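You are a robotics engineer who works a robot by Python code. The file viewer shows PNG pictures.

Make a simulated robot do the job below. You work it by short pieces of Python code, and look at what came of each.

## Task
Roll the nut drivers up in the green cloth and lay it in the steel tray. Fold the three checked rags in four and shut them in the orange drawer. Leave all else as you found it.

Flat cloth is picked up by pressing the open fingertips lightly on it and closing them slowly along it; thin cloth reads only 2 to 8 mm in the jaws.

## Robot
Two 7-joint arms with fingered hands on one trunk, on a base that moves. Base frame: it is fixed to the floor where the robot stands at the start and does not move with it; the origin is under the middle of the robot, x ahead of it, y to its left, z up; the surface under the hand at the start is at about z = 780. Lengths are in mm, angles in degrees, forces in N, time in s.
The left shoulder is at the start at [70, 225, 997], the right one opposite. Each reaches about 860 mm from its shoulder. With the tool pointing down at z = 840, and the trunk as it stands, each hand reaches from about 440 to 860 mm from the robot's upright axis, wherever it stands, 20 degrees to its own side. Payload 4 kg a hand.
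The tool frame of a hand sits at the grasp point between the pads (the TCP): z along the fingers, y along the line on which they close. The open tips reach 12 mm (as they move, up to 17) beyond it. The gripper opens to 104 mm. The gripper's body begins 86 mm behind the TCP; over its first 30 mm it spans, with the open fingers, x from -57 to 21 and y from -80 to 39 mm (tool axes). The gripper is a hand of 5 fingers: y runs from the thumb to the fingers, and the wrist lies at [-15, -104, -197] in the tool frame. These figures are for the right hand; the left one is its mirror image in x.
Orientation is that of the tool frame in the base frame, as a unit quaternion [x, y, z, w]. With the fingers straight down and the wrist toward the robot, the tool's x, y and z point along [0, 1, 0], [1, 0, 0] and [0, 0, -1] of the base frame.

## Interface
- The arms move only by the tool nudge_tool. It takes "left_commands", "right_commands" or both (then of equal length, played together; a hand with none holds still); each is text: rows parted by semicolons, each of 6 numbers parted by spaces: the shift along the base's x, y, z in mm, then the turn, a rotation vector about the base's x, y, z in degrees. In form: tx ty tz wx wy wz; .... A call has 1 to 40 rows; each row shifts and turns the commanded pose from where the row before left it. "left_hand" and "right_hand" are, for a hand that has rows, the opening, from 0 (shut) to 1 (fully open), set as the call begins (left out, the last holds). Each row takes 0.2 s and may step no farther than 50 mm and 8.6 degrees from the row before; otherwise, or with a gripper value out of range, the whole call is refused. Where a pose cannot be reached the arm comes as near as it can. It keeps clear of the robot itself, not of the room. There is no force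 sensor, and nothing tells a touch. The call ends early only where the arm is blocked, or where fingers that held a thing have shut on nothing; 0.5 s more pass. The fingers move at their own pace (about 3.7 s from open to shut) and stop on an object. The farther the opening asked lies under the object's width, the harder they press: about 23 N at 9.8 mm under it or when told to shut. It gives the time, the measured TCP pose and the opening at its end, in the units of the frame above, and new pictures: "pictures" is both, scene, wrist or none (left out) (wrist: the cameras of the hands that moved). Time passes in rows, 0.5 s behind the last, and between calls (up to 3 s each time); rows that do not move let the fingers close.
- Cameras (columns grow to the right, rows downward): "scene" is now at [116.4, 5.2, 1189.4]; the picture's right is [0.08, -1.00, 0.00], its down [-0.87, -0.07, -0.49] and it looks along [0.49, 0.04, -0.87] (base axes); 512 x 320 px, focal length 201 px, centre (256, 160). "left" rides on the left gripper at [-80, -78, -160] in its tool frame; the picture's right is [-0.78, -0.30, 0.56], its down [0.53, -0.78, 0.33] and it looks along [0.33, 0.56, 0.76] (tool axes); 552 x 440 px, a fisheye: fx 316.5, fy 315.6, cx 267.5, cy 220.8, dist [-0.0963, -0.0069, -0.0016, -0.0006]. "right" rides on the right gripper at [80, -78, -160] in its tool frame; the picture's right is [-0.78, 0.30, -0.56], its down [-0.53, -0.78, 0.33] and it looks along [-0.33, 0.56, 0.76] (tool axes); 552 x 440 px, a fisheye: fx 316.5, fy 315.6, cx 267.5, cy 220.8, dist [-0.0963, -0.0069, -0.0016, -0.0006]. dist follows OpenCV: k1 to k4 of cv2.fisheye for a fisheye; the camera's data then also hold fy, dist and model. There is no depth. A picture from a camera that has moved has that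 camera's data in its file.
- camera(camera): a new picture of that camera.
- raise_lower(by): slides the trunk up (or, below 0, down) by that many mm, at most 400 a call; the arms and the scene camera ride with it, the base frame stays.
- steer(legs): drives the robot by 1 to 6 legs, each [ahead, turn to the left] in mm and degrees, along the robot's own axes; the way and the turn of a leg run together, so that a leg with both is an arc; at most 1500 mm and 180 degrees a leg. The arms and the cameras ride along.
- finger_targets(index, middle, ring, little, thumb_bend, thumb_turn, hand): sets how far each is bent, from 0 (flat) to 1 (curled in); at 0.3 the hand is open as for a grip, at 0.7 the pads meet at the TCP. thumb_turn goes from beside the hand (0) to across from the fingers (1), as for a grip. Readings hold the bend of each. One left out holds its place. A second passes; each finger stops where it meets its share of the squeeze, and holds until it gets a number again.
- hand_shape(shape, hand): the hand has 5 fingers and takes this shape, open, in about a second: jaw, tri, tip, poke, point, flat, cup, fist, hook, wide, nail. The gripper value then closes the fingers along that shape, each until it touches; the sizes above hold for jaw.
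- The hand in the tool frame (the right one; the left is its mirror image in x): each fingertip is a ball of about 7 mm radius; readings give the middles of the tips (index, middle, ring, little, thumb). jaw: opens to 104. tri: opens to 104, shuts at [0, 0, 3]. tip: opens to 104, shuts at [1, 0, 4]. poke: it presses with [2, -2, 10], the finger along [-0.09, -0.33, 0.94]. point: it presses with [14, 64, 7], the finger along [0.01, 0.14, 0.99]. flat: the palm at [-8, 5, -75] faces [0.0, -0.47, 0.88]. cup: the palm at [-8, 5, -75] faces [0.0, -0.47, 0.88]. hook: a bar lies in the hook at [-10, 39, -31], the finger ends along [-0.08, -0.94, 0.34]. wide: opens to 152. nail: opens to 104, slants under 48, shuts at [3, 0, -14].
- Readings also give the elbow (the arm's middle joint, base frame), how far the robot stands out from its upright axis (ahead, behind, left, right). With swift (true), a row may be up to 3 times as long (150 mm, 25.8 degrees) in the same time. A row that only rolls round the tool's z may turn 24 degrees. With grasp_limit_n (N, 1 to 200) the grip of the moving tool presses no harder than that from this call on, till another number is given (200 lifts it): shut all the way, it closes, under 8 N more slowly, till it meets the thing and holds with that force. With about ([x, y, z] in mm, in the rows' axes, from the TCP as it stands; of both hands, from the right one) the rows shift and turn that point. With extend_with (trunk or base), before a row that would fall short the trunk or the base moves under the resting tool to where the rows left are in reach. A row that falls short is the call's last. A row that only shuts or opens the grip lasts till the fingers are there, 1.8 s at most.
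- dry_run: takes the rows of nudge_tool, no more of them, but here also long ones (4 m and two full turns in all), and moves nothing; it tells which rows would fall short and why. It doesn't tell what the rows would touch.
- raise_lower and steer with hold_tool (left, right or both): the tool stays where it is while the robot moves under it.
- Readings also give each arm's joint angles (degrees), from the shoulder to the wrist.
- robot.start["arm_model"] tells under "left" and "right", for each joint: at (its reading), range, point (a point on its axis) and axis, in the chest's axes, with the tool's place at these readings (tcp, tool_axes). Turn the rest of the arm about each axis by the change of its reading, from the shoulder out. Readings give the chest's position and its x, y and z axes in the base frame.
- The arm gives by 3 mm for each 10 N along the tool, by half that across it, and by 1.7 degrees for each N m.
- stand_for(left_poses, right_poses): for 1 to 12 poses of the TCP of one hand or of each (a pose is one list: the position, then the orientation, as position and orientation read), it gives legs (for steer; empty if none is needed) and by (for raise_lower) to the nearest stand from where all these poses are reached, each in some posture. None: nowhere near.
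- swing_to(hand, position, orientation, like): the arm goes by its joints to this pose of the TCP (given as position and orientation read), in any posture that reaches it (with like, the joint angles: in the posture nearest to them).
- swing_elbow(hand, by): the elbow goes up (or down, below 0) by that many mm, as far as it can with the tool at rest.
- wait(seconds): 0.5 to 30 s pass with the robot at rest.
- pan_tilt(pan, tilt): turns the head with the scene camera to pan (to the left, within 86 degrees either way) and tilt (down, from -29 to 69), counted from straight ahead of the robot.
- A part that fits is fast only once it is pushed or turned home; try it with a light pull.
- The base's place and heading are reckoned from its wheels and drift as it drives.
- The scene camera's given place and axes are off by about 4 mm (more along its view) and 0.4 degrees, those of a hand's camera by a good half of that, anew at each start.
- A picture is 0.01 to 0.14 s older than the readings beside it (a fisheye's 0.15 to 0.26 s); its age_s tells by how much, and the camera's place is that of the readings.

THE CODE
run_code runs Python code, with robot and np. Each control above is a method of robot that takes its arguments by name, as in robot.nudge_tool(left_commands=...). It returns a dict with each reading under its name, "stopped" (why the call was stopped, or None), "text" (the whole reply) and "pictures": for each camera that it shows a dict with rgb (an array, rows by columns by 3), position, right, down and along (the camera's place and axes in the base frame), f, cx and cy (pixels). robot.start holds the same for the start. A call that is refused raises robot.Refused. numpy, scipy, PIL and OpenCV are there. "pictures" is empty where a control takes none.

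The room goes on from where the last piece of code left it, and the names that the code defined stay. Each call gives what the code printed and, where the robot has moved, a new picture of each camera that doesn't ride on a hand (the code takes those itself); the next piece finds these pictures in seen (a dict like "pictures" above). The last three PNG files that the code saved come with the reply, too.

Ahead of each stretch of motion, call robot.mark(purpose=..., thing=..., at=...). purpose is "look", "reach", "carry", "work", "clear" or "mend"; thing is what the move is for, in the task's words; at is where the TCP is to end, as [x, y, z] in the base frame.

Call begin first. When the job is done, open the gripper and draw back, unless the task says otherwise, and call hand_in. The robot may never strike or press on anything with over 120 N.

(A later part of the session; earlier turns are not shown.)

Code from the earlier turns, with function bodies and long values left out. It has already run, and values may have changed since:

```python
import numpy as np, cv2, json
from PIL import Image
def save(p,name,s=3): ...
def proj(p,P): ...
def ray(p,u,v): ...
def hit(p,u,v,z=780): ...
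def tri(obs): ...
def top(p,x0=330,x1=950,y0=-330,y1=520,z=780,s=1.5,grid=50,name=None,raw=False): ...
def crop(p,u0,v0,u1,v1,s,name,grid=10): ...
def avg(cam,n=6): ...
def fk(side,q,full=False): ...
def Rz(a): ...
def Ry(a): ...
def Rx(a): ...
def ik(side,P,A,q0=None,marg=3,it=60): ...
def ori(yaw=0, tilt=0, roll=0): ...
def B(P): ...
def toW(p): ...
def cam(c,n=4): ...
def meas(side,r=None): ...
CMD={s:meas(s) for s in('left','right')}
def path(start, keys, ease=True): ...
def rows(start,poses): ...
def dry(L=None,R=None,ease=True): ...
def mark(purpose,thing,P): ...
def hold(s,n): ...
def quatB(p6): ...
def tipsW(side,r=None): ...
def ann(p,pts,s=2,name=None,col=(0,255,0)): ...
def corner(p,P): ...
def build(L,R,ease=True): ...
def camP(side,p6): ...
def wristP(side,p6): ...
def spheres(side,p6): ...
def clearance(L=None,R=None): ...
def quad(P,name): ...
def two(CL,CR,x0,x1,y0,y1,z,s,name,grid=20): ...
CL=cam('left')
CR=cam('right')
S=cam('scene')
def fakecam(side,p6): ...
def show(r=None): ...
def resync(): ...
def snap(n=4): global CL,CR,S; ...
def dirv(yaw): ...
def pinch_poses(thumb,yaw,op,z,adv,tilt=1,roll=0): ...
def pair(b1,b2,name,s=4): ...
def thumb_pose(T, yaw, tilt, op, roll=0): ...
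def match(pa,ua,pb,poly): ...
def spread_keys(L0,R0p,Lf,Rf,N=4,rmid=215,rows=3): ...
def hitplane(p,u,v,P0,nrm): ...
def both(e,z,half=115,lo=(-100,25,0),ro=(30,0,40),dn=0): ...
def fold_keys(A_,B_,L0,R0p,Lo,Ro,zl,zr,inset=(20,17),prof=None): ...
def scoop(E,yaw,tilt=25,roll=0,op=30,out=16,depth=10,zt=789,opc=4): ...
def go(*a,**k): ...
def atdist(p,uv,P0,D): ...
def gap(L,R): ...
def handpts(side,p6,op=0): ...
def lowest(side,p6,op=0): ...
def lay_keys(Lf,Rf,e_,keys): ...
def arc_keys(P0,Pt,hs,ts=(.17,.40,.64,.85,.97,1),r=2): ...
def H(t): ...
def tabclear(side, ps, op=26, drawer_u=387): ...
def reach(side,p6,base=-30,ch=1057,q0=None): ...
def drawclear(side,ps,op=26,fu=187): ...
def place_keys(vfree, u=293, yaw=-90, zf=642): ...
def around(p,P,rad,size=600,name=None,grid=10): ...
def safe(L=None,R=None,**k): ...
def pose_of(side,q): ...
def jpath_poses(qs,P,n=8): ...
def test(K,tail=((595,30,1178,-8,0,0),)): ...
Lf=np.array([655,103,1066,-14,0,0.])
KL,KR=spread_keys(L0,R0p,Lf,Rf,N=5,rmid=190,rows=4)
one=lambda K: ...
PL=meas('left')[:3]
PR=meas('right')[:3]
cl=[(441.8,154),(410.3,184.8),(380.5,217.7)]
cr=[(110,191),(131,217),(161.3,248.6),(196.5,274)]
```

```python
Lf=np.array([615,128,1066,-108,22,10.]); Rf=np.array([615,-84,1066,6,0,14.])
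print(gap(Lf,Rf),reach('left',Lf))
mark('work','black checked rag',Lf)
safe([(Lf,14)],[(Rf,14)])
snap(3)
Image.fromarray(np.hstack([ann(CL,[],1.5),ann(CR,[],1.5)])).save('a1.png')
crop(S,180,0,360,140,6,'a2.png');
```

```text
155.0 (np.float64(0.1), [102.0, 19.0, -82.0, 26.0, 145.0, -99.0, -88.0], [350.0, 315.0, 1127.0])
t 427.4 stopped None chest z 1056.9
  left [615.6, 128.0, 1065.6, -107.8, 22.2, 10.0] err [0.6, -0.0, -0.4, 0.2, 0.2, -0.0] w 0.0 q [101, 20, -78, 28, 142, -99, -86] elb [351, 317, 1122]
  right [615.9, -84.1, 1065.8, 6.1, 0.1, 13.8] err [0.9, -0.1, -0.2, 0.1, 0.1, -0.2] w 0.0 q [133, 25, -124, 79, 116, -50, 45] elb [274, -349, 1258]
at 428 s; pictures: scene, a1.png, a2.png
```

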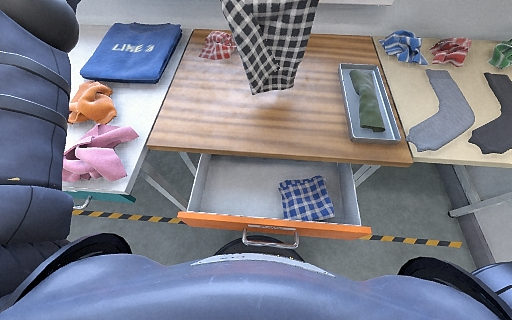

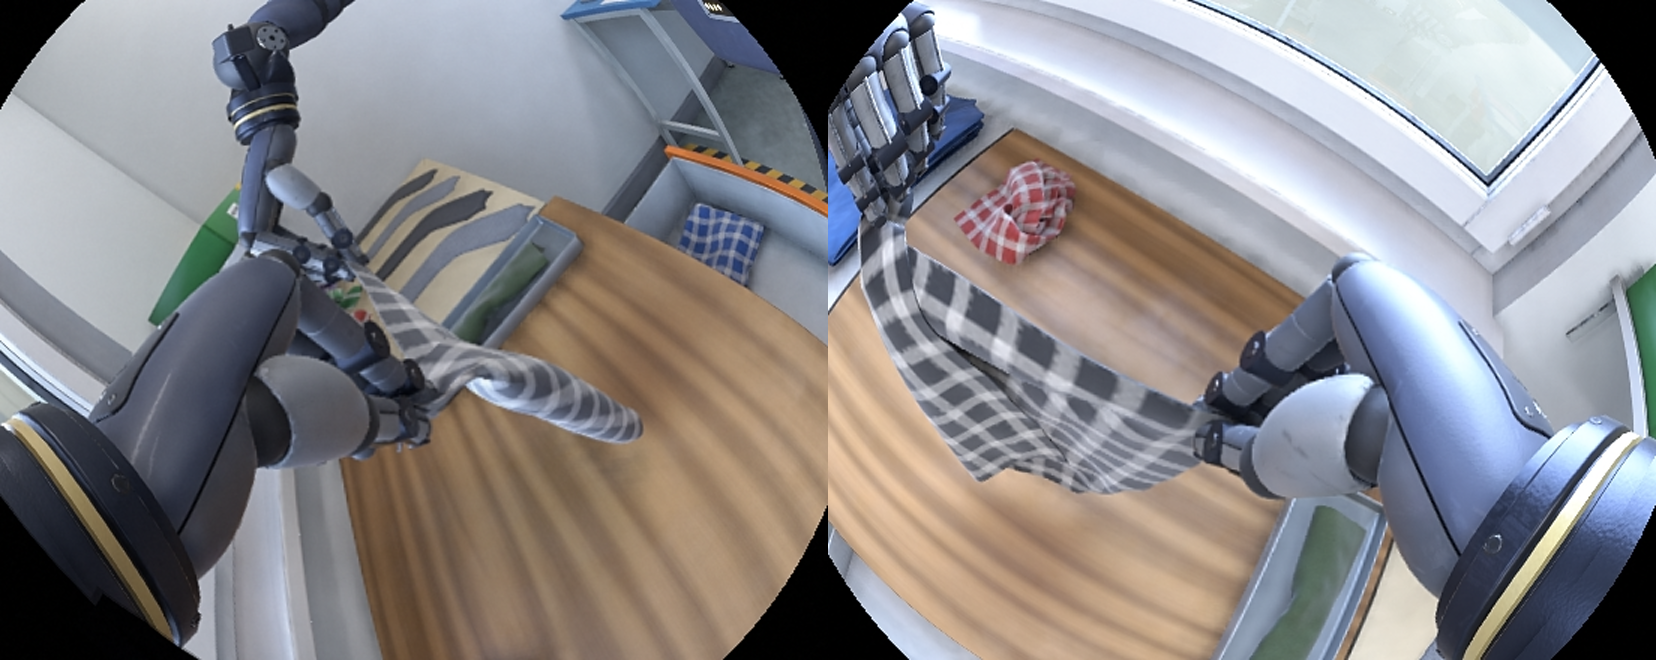

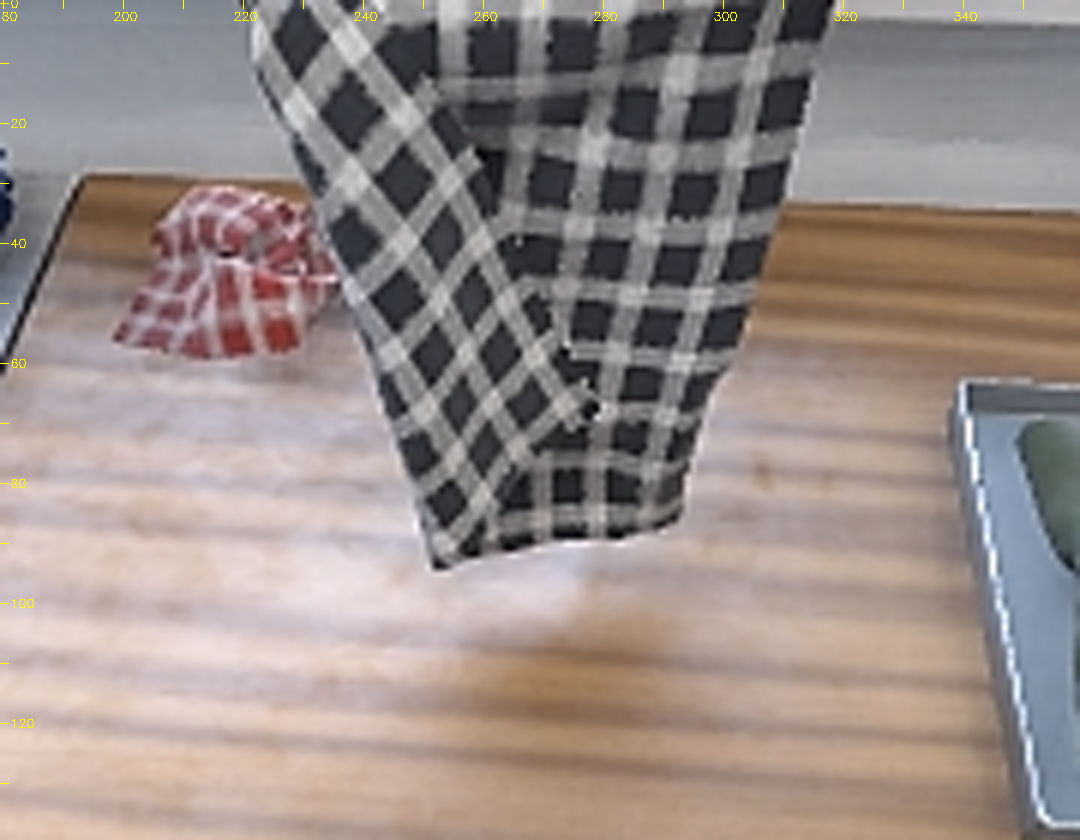

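```python
snap(8)
crop(CR,10,120,250,340,5,'a1.png');
crop(CL,220,150,440,310,5,'a2.png');
crop(S,215,0,325,100,10,'a3.png');
```

```text
at 428 s; pictures: a1.png, a2.png, a3.png
```

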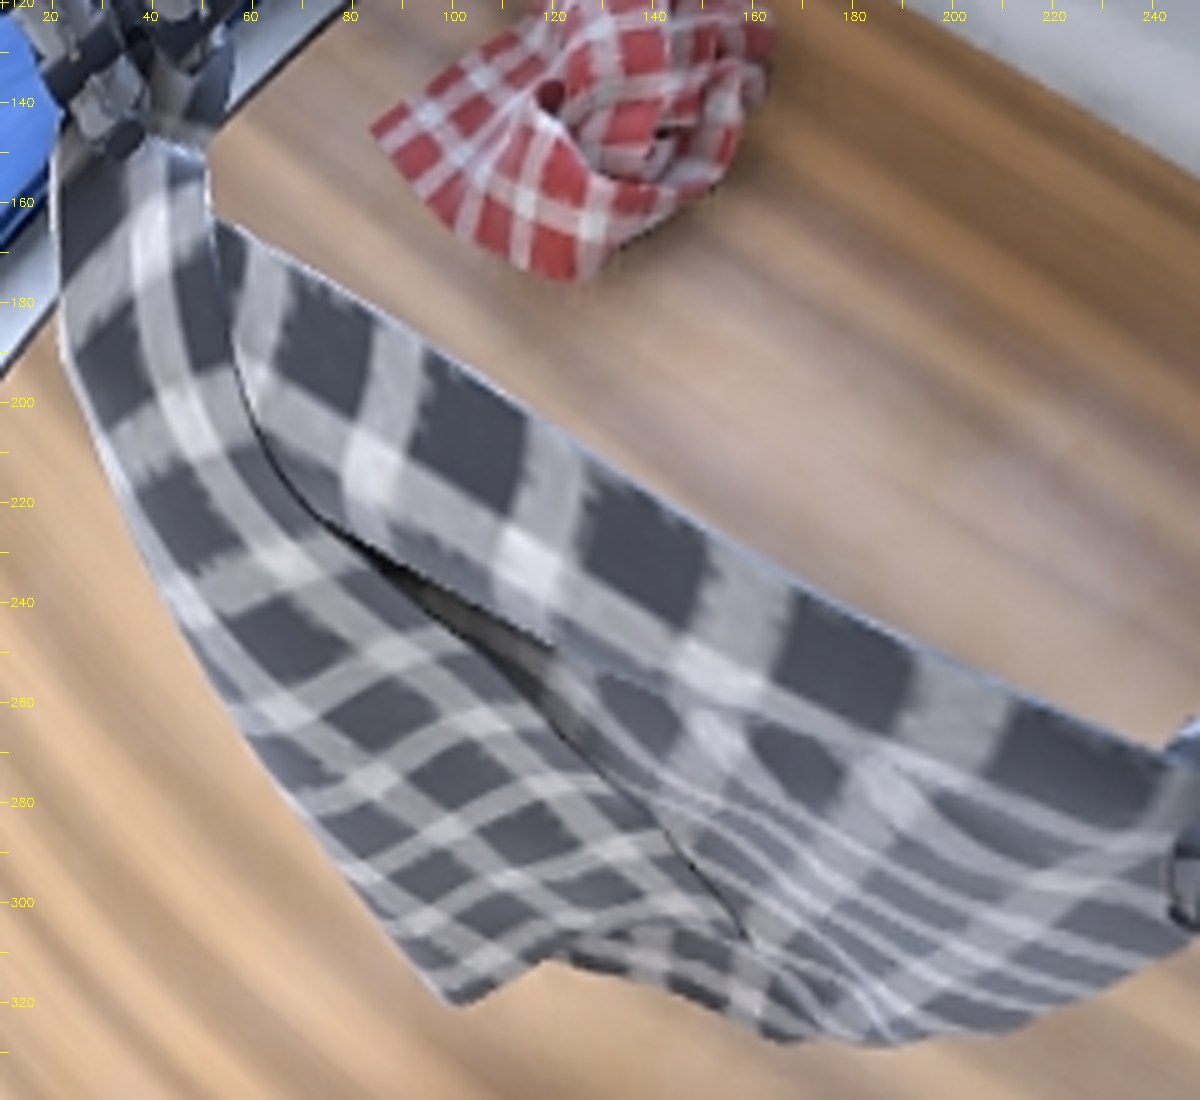

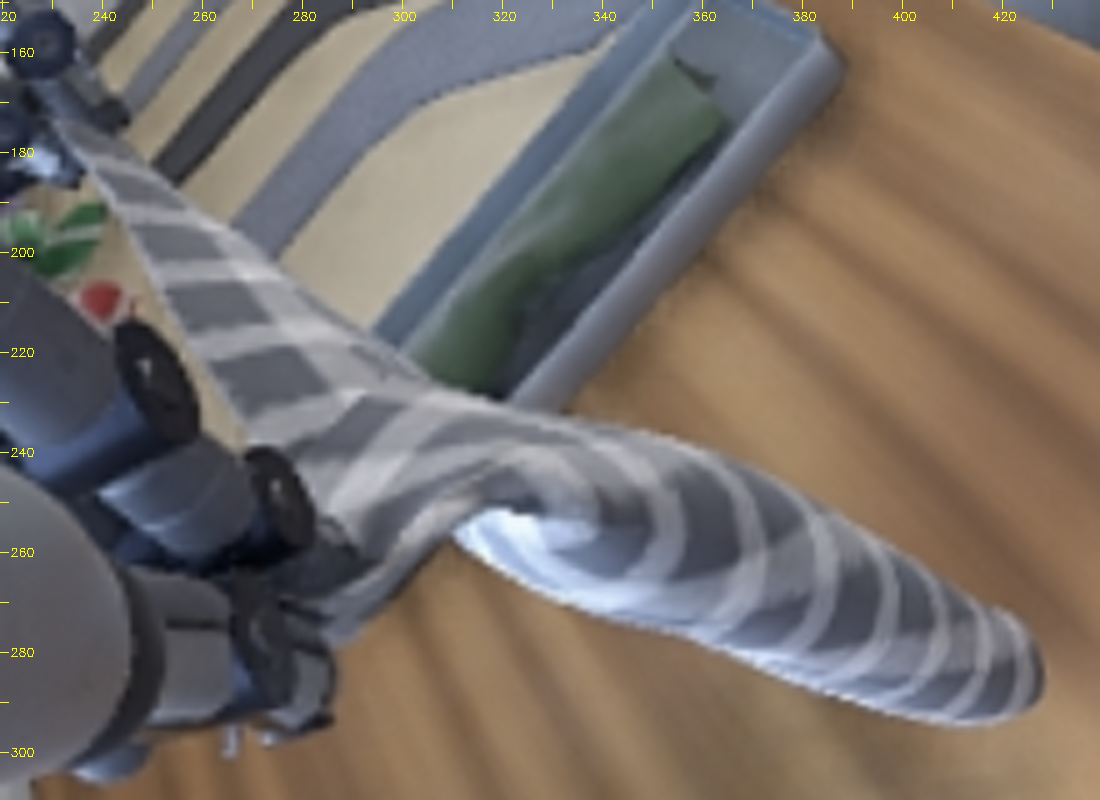

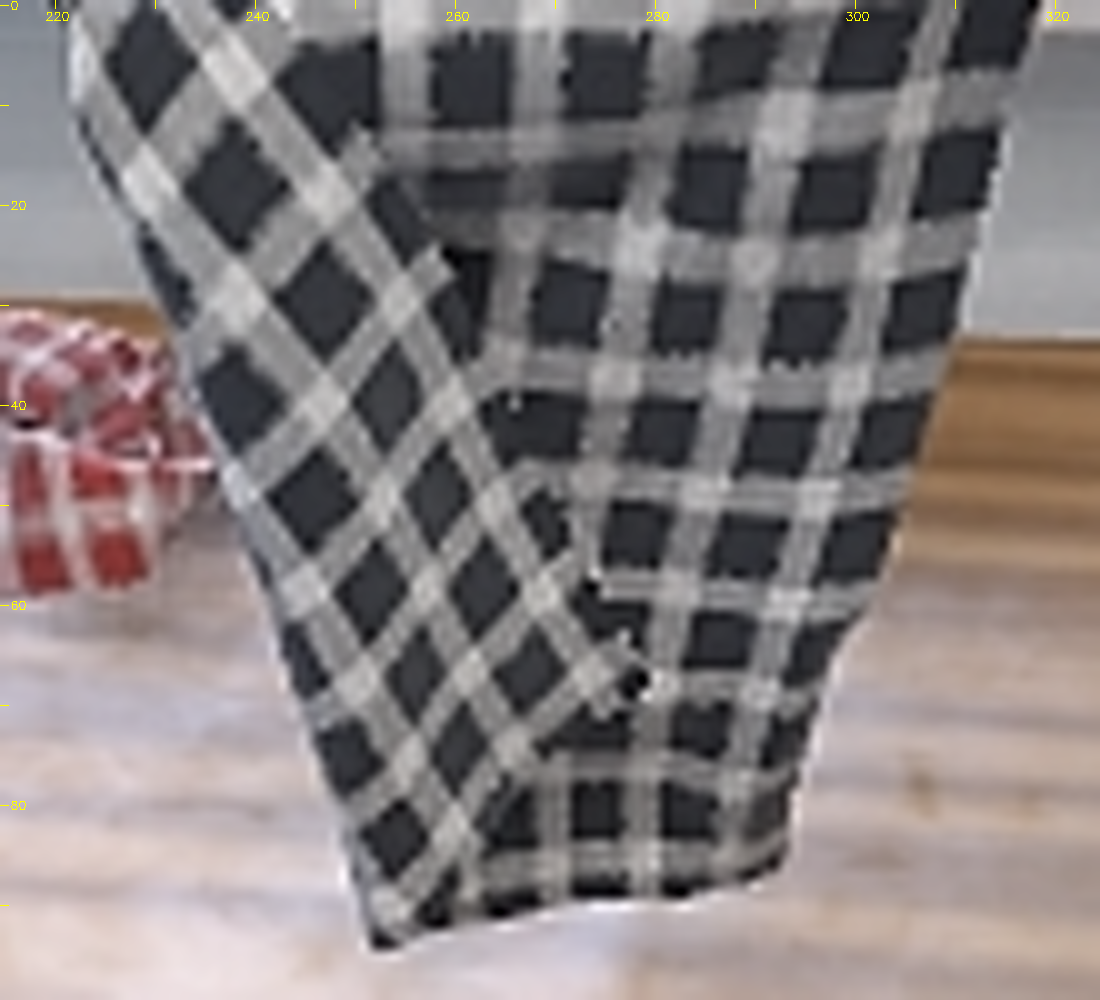

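```python
Rh=np.array([490,0,1170,-20,0,-18.]); Ld=np.array([428,82,1004,-100,22,0.])
print(reach('right',Rh),reach('left',Ld),gap(Ld,Rh),np.linalg.norm(Rh[:3]-Ld[:3]))
KL,KR=spread_keys(CMD['left'].copy(),CMD['right'].copy(),Ld,Rh,N=3,rmid=198,rows=4)
for a,b in zip(KL,KR): print(a[0].round(),b[0].round(),gap(a[0],b[0]))
dry(KL,KR)
```

```text
(np.float64(0.0), [151.0, -10.0, -128.0, 63.0, 122.0, -93.0, 63.0], [206.0, -155.0, 1334.0]) (np.float64(0.0), [93.0, 50.0, -79.0, 100.0, 141.0, -65.0, -55.0], [265.0, 467.0, 1074.0]) 98.0 195.25368114327577
[ 551.  122. 1042. -105.   22.    7.] [ 575.  -66. 1104.   -3.    0.    3.] 136.0
[ 487.  107. 1016. -103.   22.    3.] [ 535.  -38. 1144.  -11.    0.   -7.] 118.0
[ 428.   82. 1004. -100.   22.    0.] [ 490.    0. 1170.  -20.    0.  -18.] 98.0
{'left': array([19.9,  1. ]), 'right': array([19.6,  4.2])}
every row is in reach
left fingertips at the last pose, as now bent (base frame): [[389.0, 175.0, 1002.0], [408.0, 179.0, 1001.0], [424.0, 185.0, 1004.0], [438.0, 190.0, 1015.0], [398.0, 186.0, 998.0]]
right fingertips at the last pose, as now bent (base frame): [[480.0, 122.0, 1165.0], [476.0, 107.0, 1170.0], [473.0, 93.0, 1178.0], [474.0, 82.0, 1195.0], [469.0, 117.0, 1167.0]]
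at 428 s; pictures: scene
```

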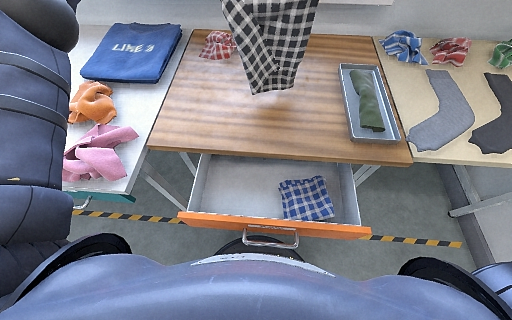

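```python
mark('mend','black checked rag',Ld)
safe(KL,KR)
snap(3)
Image.fromarray(np.hstack([ann(CL,[],1.5),ann(CR,[],1.5)])).save('a1.png')
crop(S,160,0,340,160,6,'a2.png');
```

```text
t 431.0 stopped None chest z 1057.2
  left [428.1, 82.3, 1004.7, -100.2, 22.1, 0.1] err [0.1, 0.3, 0.7, -0.2, 0.1, 0.1] w 0.0 q [94, 50, -79, 100, 141, -65, -55] elb [265, 467, 1076]
  right [490.1, 0.5, 1168.4, -19.6, -0.0, -18.3] err [0.1, 0.5, -1.6, 0.4, -0.0, -0.3] w 0.0 q [143, -5, -113, 64, 108, -102, 67] elb [244, -179, 1316]
at 433 s; pictures: scene, a1.png, a2.png
```

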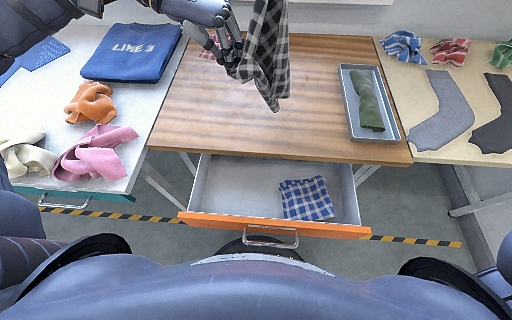

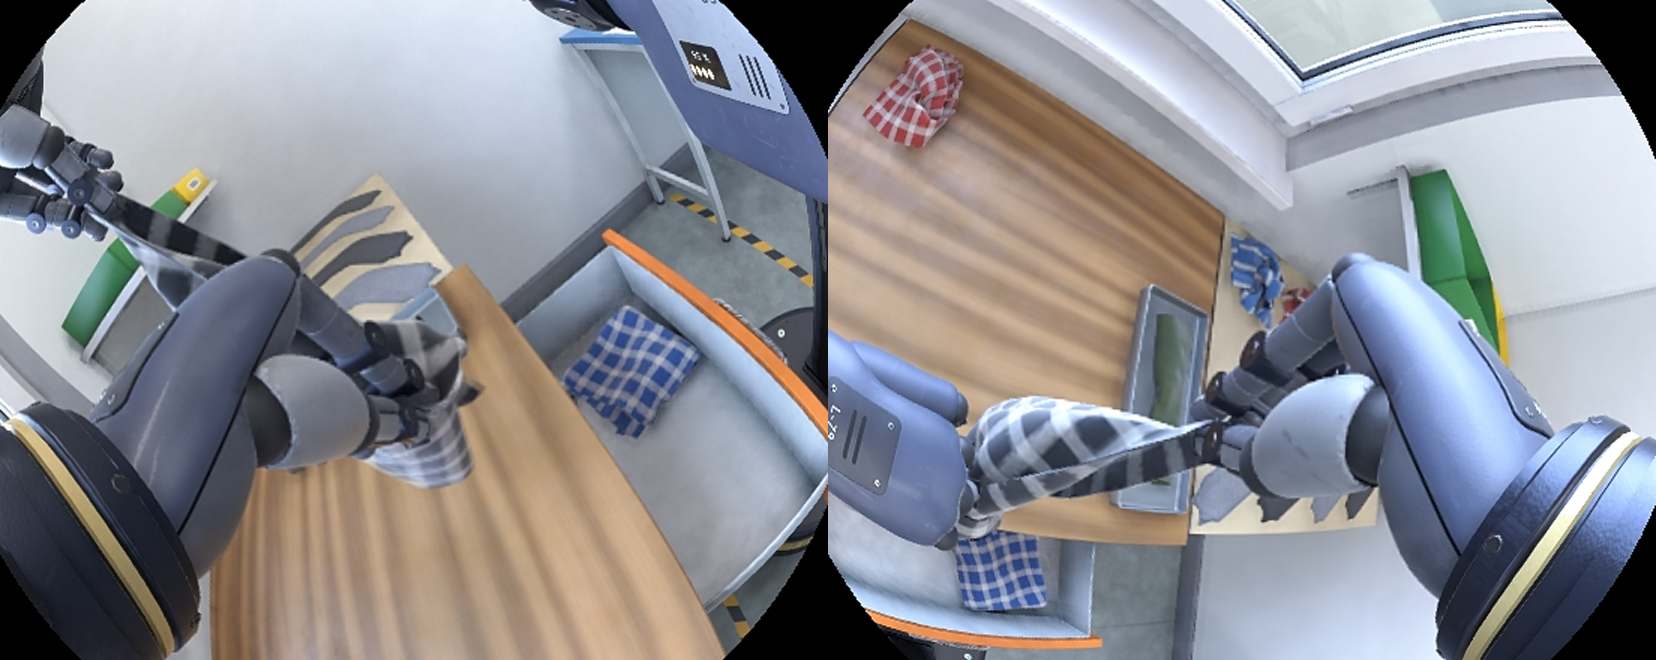

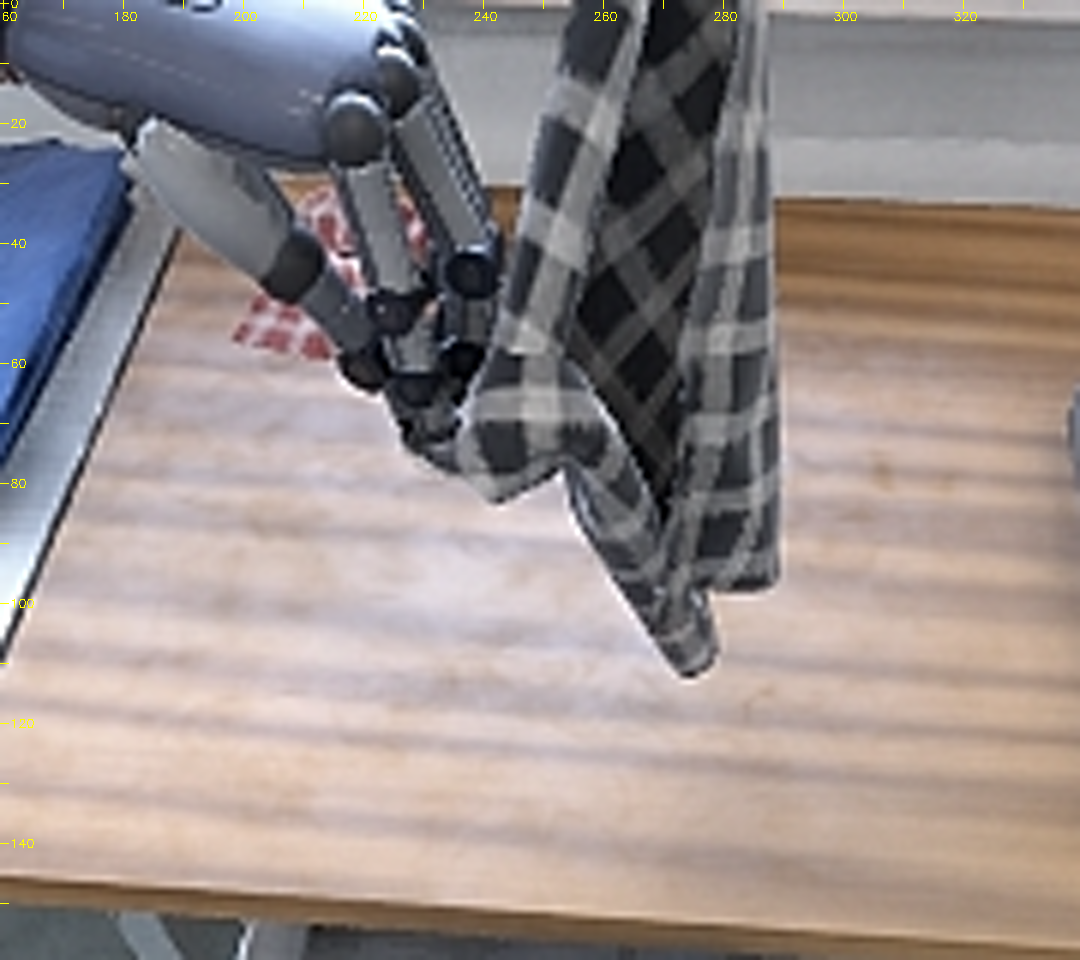

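```python
k1=np.array([426,100,1006,-98,22,0.]); k2=np.array([420,135,1000,-45,12,-35.]); k3=np.array([420,135,985,10,0,-62.])
for k in (k1,k2,k3): print(reach('left',k),gap(k,CMD['right']))
mark('mend','black checked rag',k3)
safe([(CMD['left'].copy(),2),(k1,3),(k2,9),(k3,9)],lh=26)
snap(3)
Image.fromarray(np.hstack([ann(CL,[],1.5),ann(CR,[],1.5)])).save('a1.png')
crop(S,190,0,330,150,7,'a2.png');
```

```text
(np.float64(0.0), [94.0, 54.0, -79.0, 101.0, 141.0, -65.0, -55.0], [250.0, 479.0, 1075.0]) 106.0
(np.float64(0.0), [102.0, 67.0, -91.0, 112.0, 135.0, -49.0, -4.0], [183.0, 522.0, 1086.0]) 139.0
(np.float64(0.0), [140.0, 77.0, -141.0, 140.0, 43.0, -22.0, 129.0], [106.0, 544.0, 1111.0]) 172.0
t 438.3 stopped None chest z 1054.8
  left [420.7, 135.5, 984.5, 10.0, 0.0, -61.7] err [0.7, 0.5, -0.5, -0.0, 0.0, 0.3] w 27.4 q [104, 82, -103, 140, 54, -28, 115] elb [107, 548, 1067]
  right [490.6, 0.0, 1169.8, -19.6, -0.0, -18.3] err [0.6, 0.0, -0.2, 0.4, -0.0, -0.3] w 0.0 q [144, -5, -113, 63, 108, -102, 66] elb [243, -179, 1314]
at 439 s; pictures: scene, a1.png, a2.png
```

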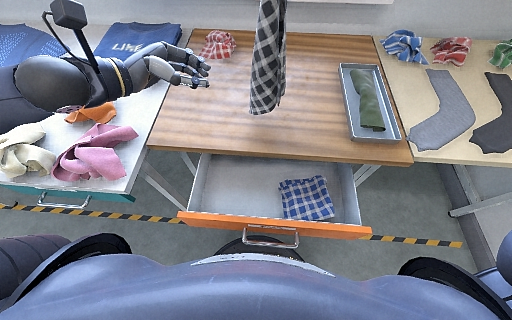

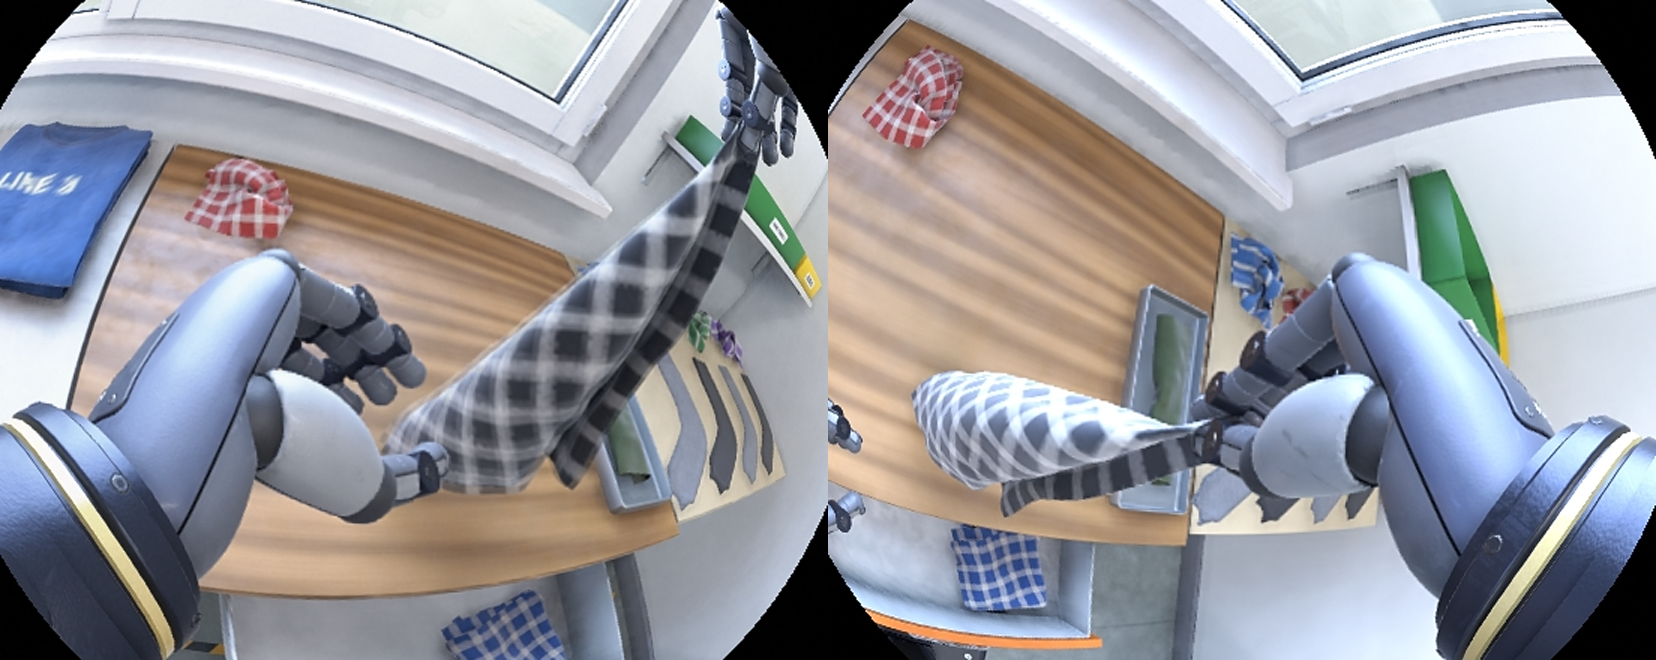

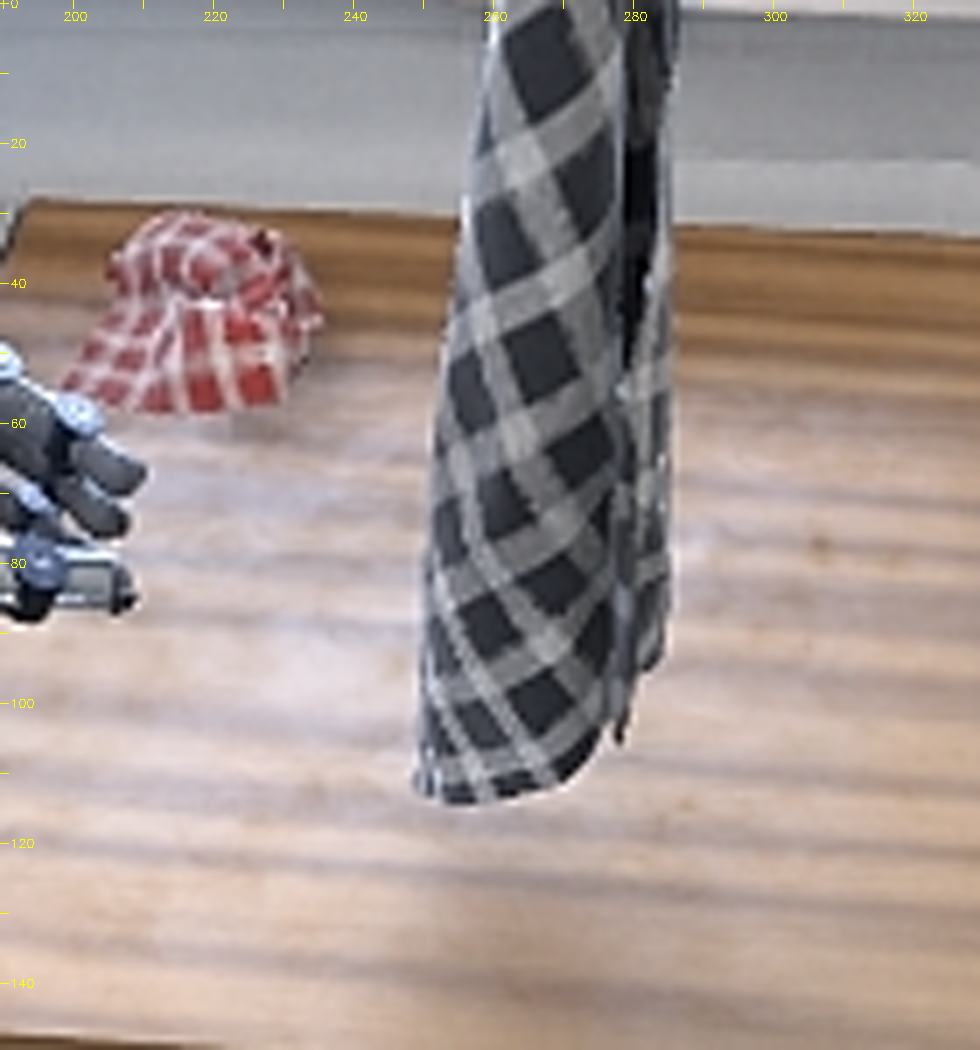

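```python
snap(8)
crop(CL,240,60,520,350,4,'a1.png');
crop(CR,40,230,290,360,6,'a2.png');
crop(S,235,0,300,125,9,'a3.png');
X,res=tri([(CL,381,325),(CR,118,343)]); print(X,res,proj(S,X))
```

```text
[409.4 -15.1 927.4] [1.7 1.7] [277.16836657 103.67267235]
at 439 s; pictures: a1.png, a2.png, a3.png
```

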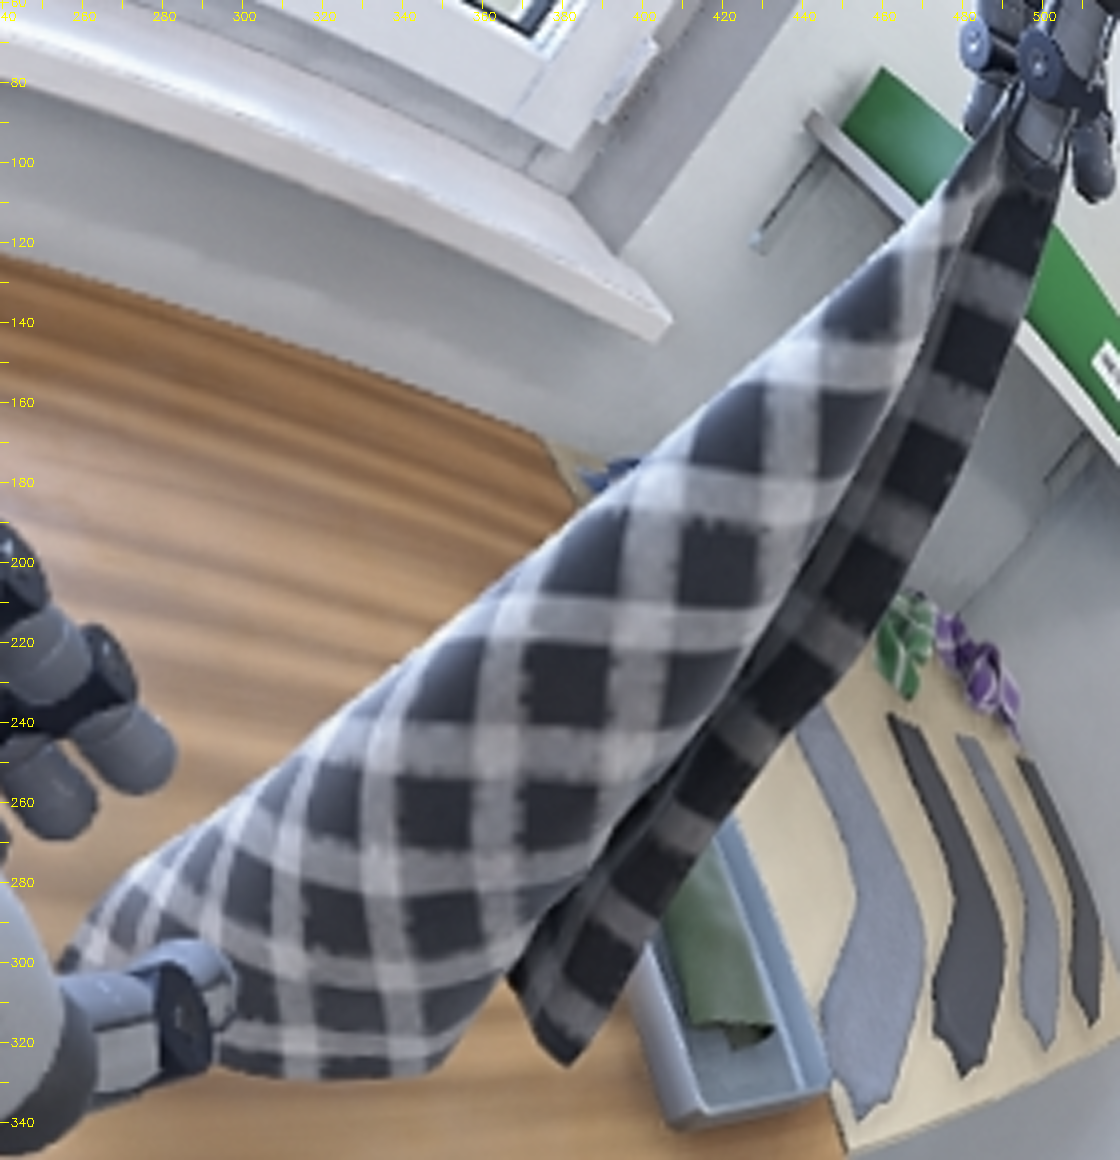

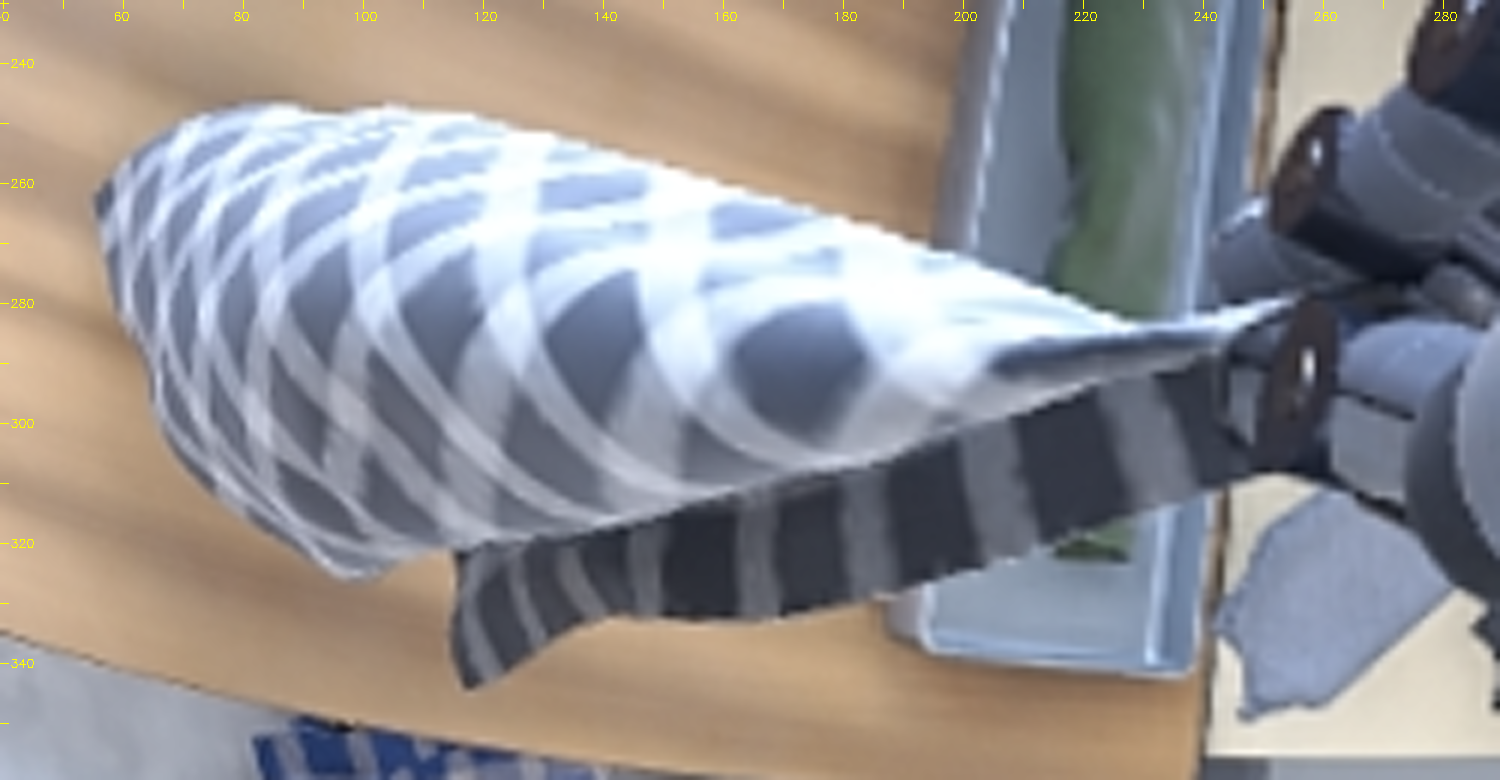

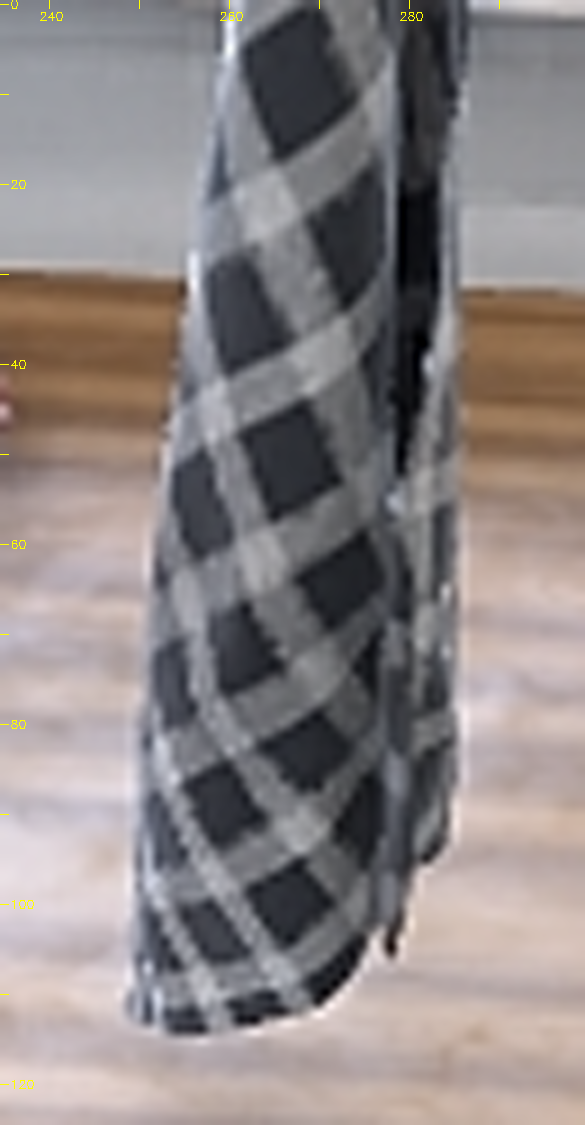

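```python
print('C?',tri([(S,249,111),(CR,56,264)]), proj(CL,tri([(S,249,111),(CR,56,264)])[0]))
print('bottom near',tri([(CL,349,327),(CR,97,325)]))
print('B',tri([(CL,381,325.5),(CR,117.5,344),(S,278,106)]))
print('B low edge',tri([(CL,366,303),(CR,116,321)]))
for a,b in [((385,313),(120,338)),((397,293),(130,333)),((413,269),(139,332))]:
    print(match(CL,a,CR,[(117.5,344),(128,338),(140,332),(150,332),(170,332),(200,324),(240,311)]))
for a in [(392,308),(403,293),(418,270),(433,246),(453,227),(470,195),(483,165),(493,133)]:
    print(a,match(CL,a,CR,[(117.5,344),(128,338),(140,332),(150,332),(170,332),(200,324),(240,311)]))
```

```text
C? (array([494.2,  60. , 806.6]), array([2.1, 2.1])) [256.07445646 303.72316642]
bottom near (array([422.9,   5.1, 899.1]), array([1.1, 1.1]))
B (array([408.1, -17. , 923.9]), array([3. , 1.9, 1.4]))
B low edge (array([438.5, -11.2, 920.8]), array([3., 3.]))
(array([412.3,  -3.9, 948. ]), np.float64(3.5), array([117.5, 344. ]))
(array([416.5,   9.7, 979.2]), np.float64(3.3), array([117.5, 344. ]))
(array([ 420.1,   22.9, 1011.3]), np.float64(2.0), array([117.5, 344. ]))
(392, 308) (array([ 4.126e+02, -1.000e-01,  9.596e+02]), np.float64(1.8), array([117.5, 344. ]))
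(403, 293) (array([415.3,   9.7, 983.5]), np.float64(0.8), array([117.5, 344. ]))
(418, 270) (array([ 420. ,   19.7, 1012.1]), np.float64(0.0), array([119.31034483, 342.96551724]))
(433, 246) (array([4.3680e+02, 1.0000e+00, 1.0252e+03]), np.float64(0.0), array([142.4137931, 332.       ]))
(453, 227) (array([ 441.5,   -8.5, 1047.4]), np.float64(0.0), array([162.4137931, 332.       ]))
(470, 195) (array([ 445.4,    2.6, 1080.2]), np.float64(0.0), array([172.06896552, 331.44827586]))
(483, 165) (array([ 451.6,    7.9, 1106.9]), np.float64(0.0), array([186.55172414, 327.5862069 ]))
(493, 133) (array([ 455.1,   20.1, 1133.4]), np.float64(0.0), array([195.86206897, 325.10344828]))
at 439 s; pictures: none, as the robot has not moved
```

```python
from scipy.spatial.transform import Rotation as Rot
def twist(side,o,phi,eang):
    # eang: angle of the top edge from finger direction toward index side; sgn of the sheet side follows
    A=ori(*o); a=A[:,0]*(1 if side=='right' else -1); d=A[:,2]
    e=np.cos(np.radians(eang))*d+np.sin(np.radians(eang))*a
    s=(a-e*(a@e)); s/=np.linalg.norm(s)
    if eang>45: s=-s
    t=np.r_[dirv(phi),0]; ax=np.cross(e,t); an=np.arctan2(np.linalg.norm(ax),e@t)
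    s2=Rot.from_rotvec(ax/np.linalg.norm(ax)*an).apply(s)
    far=np.r_[dirv(phi-90),0] if side=='right' else np.r_[dirv(phi+90),0]
    return round(np.degrees(np.arctan2(s2@far,-s2[2]))),round(np.degrees(an))
print(robot.start['arm_model']['right']['range'])
res=[]
for phi,P in ((90,(560,-90,1075)),(120,(620,-70,1075))):
  for yaw in (-40,-55,-70,-85):
    for tilt in (-15,-30,-45):
      for roll in (-20,0,20):
        r=reach('right',(*P,yaw,tilt,roll))
        if r[0]<1: print(phi,(yaw,tilt,roll),twist('right',(yaw,tilt,roll),phi,-12),r[1])
```

```text
[[-66.0, 170.0], [-23.0, 147.0], [-147.0, 147.0], [2.0, 144.0], [-164.0, 164.0], [-115.0, 115.0], [-172.0, 172.0]]
90 (-40, -15, -20) (108, 105) [127.0, -1.0, -122.0, 48.0, 111.0, -106.0, 66.0]
90 (-40, -15, 0) (122, 90) [132.0, 13.0, -118.0, 69.0, 111.0, -91.0, 86.0]
90 (-40, -15, 20) (133, 74) [135.0, 25.0, -117.0, 87.0, 106.0, -74.0, 104.0]
90 (-40, -30, -20) (104, 98) [122.0, -5.0, -127.0, 29.0, 124.0, -112.0, 52.0]
90 (-40, -30, 0) (115, 81) [126.0, 13.0, -114.0, 57.0, 120.0, -97.0, 77.0]
90 (-40, -30, 20) (123, 65) [130.0, 27.0, -113.0, 78.0, 117.0, -79.0, 97.0]
90 (-40, -45, 0) (108, 73) [120.0, 11.0, -111.0, 42.0, 128.0, -105.0, 70.0]
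90 (-40, -45, 20) (114, 56) [124.0, 27.0, -109.0, 67.0, 128.0, -85.0, 91.0]
90 (-55, -15, -20) (93, 97) [125.0, -5.0, -126.0, 39.0, 115.0, -112.0, 75.0]
90 (-55, -15, 0) (109, 85) [132.0, 10.0, -120.0, 66.0, 114.0, -95.0, 98.0]
90 (-55, -15, 20) (122, 73) [138.0, 21.0, -120.0, 86.0, 107.0, -78.0, 120.0]
90 (-55, -30, 0) (104, 74) [127.0, 13.0, -116.0, 58.0, 122.0, -97.0, 93.0]
90 (-55, -30, 20) (115, 61) [133.0, 26.0, -116.0, 81.0, 116.0, -79.0, 114.0]
90 (-55, -45, 0) (100, 63) [122.0, 15.0, -112.0, 50.0, 130.0, -101.0, 88.0]
90 (-55, -45, 20) (108, 49) [127.0, 29.0, -112.0, 75.0, 126.0, -80.0, 109.0]
90 (-70, -15, 0) (96, 80) [132.0, 7.0, -122.0, 61.0, 117.0, -100.0, 111.0]
90 (-70, -15, 20) (111, 73) [139.0, 16.0, -123.0, 84.0, 110.0, -83.0, 133.0]
90 (-70, -30, 0) (95, 67) [129.0, 13.0, -118.0, 59.0, 124.0, -98.0, 108.0]
90 (-70, -30, 20) (106, 59) [136.0, 23.0, -119.0, 82.0, 117.0, -80.0, 130.0]
90 (-70, -45, 0) (93, 55) [125.0, 19.0, -114.0, 57.0, 131.0, -97.0, 105.0]
90 (-70, -45, 20) (102, 45) [131.0, 29.0, -116.0, 81.0, 124.0, -76.0, 127.0]
90 (-85, -15, 0) (85, 76) [131.0, 4.0, -124.0, 56.0, 121.0, -105.0, 123.0]
90 (-85, -15, 20) (100, 74) [139.0, 11.0, -125.0, 79.0, 114.0, -88.0, 145.0]
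90 (-85, -30, 0) (86, 62) [130.0, 13.0, -120.0, 60.0, 126.0, -99.0, 123.0]
90 (-85, -30, 20) (97, 60) [138.0, 19.0, -122.0, 82.0, 118.0, -82.0, 146.0]
90 (-85, -45, -20) (78, 57) [123.0, 3.0, -137.0, 32.0, 153.0, -112.0, 93.0]
90 (-85, -45, 0) (87, 48) [127.0, 21.0, -116.0, 64.0, 132.0, -92.0, 122.0]
90 (-85, -45, 20) (95, 45) [135.0, 28.0, -119.0, 85.0, 123.0, -74.0, 145.0]
120 (-40, -15, 0) (96, 80) [124.0, 2.0, -118.0, 44.0, 110.0, -93.0, 75.0]
120 (-40, -15, 20) (111, 73) [129.0, 17.0, -116.0, 70.0, 107.0, -74.0, 96.0]
120 (-40, -30, 0) (95, 67) [116.0, -6.0, -116.0, 15.0, 117.0, -104.0, 59.0]
120 (-40, -30, 20) (106, 59) [123.0, 17.0, -112.0, 57.0, 118.0, -81.0, 88.0]
120 (-40, -45, 20) (102, 45) [117.0, 14.0, -108.0, 42.0, 128.0, -90.0, 81.0]
120 (-55, -15, 0) (85, 76) [124.0, -2.0, -121.0, 39.0, 112.0, -98.0, 86.0]
120 (-55, -15, 20) (100, 74) [131.0, 13.0, -120.0, 69.0, 107.0, -78.0, 112.0]
120 (-55, -30, 0) (86, 62) [118.0, -3.0, -117.0, 21.0, 119.0, -104.0, 76.0]
120 (-55, -30, 20) (97, 60) [126.0, 16.0, -115.0, 61.0, 117.0, -81.0, 106.0]
120 (-55, -45, 20) (95, 45) [121.0, 18.0, -111.0, 53.0, 126.0, -84.0, 101.0]
120 (-70, -15, 0) (73, 73) [122.0, -6.0, -123.0, 30.0, 114.0, -105.0, 96.0]
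120 (-70, -15, 20) (88, 77) [132.0, 8.0, -123.0, 65.0, 109.0, -84.0, 125.0]
120 (-70, -30, 0) (77, 59) [119.0, -2.0, -118.0, 25.0, 121.0, -105.0, 93.0]
120 (-70, -30, 20) (89, 62) [128.0, 14.0, -118.0, 63.0, 117.0, -82.0, 123.0]
120 (-70, -45, 0) (81, 44) [115.0, 0.0, -113.0, 19.0, 128.0, -107.0, 90.0]
120 (-70, -45, 20) (89, 48) [124.0, 20.0, -114.0, 61.0, 125.0, -80.0, 120.0]
120 (-85, -15, 0) (62, 71) [117.0, -15.0, -142.0, 11.0, 129.0, -112.0, 100.0]
120 (-85, -15, 20) (77, 80) [131.0, 3.0, -125.0, 59.0, 112.0, -91.0, 137.0]
120 (-85, -30, 0) (69, 58) [120.0, -2.0, -120.0, 27.0, 123.0, -106.0, 109.0]
120 (-85, -30, 20) (80, 67) [130.0, 11.0, -121.0, 63.0, 118.0, -84.0, 138.0]
120 (-85, -45, 0) (75, 44) [119.0, 7.0, -114.0, 35.0, 130.0, -100.0, 112.0]
120 (-85, -45, 20) (83, 55) [128.0, 19.0, -117.0, 66.0, 123.0, -77.0, 138.0]
at 439 s; pictures: none, as the robot has not moved
```

```python
Brel=np.array([409-490,-16-0,925-1170.])
for P,yaw in (((490,0,1170),-20),((560,0,1170),-20),((560,30,1170),-45),((560,-30,1170),-45),((540,-40,1170),-55),((520,-60,1165),-60),((500,0,1165),-45)):
    r=reach('right',(*P,yaw,0,-18))
    Bp=np.array(P)+Rot.from_euler('z',yaw+20,degrees=True).apply(Brel)
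    ly=92+(yaw+20)
    Lp=np.r_[Bp[:2]+16*dirv(ly-90),Bp[2]+18,ly,0,-60]
    print(P,yaw,r[:2],Bp.round(),ly,reach('left',Lp)[:2],reach('left',np.r_[Lp[:2]-45*dirv(ly-90),Lp[2:]])[:2],gap(Lp,(*P,yaw,0,-18)))
```

```text
(490, 0, 1170) -20 (np.float64(0.0), [143.0, -5.0, -113.0, 63.0, 108.0, -102.0, 67.0]) [409. -16. 925.] 92 (np.float64(32.4), [19.0, -20.0, -57.0, 114.0, -79.0, -112.0, 116.0]) (np.float64(36.7), [11.0, -20.0, -64.0, 119.0, -87.0, -112.0, 114.0]) 166.0
(560, 0, 1170) -20 (np.float64(0.0), [135.0, -13.0, -117.0, 40.0, 103.0, -101.0, 54.0]) [479. -16. 925.] 92 (np.float64(106.8), [82.0, 14.0, -85.0, 110.0, 23.0, -112.0, 169.0]) (np.float64(128.9), [70.0, 18.0, -81.0, 122.0, 8.0, -112.0, 169.0]) 166.0
(560, 30, 1170) -45 (np.float64(31.1), [130.0, -20.0, -115.0, 27.0, 99.0, -112.0, 69.0]) [480.  50. 925.] 67 (np.float64(25.0), [82.0, 26.0, -88.0, 128.0, 19.0, -112.0, 169.0]) (np.float64(39.4), [81.0, 33.0, -88.0, 138.0, 18.0, -112.0, 169.0]) 166.0
(560, -30, 1170) -45 (np.float64(5.9), [131.0, -20.0, -133.0, 23.0, 112.0, -112.0, 61.0]) [480. -10. 925.] 67 (np.float64(34.1), [83.0, 16.0, -88.0, 120.0, 20.0, -112.0, 169.0]) (np.float64(51.4), [81.0, 22.0, -88.0, 130.0, 19.0, -112.0, 169.0]) 166.0
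(540, -40, 1170) -55 (np.float64(12.3), [137.0, -20.0, -144.0, 31.0, 126.0, -112.0, 71.0]) [464.  -7. 925.] 57 (np.float64(12.6), [83.0, 18.0, -90.0, 126.0, 19.0, -112.0, 169.0]) (np.float64(26.5), [82.0, 24.0, -90.0, 136.0, 18.0, -112.0, 169.0]) 166.0
(520, -60, 1165) -60 (np.float64(8.4), [141.0, -16.0, -144.0, 42.0, 129.0, -112.0, 78.0]) [448. -20. 920.] 52 (np.float64(7.7), [83.0, 17.0, -91.0, 129.0, 18.0, -112.0, 169.0]) (np.float64(20.4), [82.0, 23.0, -91.0, 138.0, 17.0, -112.0, 169.0]) 166.0
(500, 0, 1165) -45 (np.float64(0.0), [141.0, -18.0, -131.0, 41.0, 122.0, -112.0, 73.0]) [420.  20. 920.] 67 (np.float64(57.3), [79.0, 26.0, -88.0, 135.0, 17.0, -112.0, 169.0]) (np.float64(73.8), [78.0, 29.0, -87.0, 141.0, 18.0, -112.0, 169.0]) 166.0
at 439 s; pictures: none, as the robot has not moved
```

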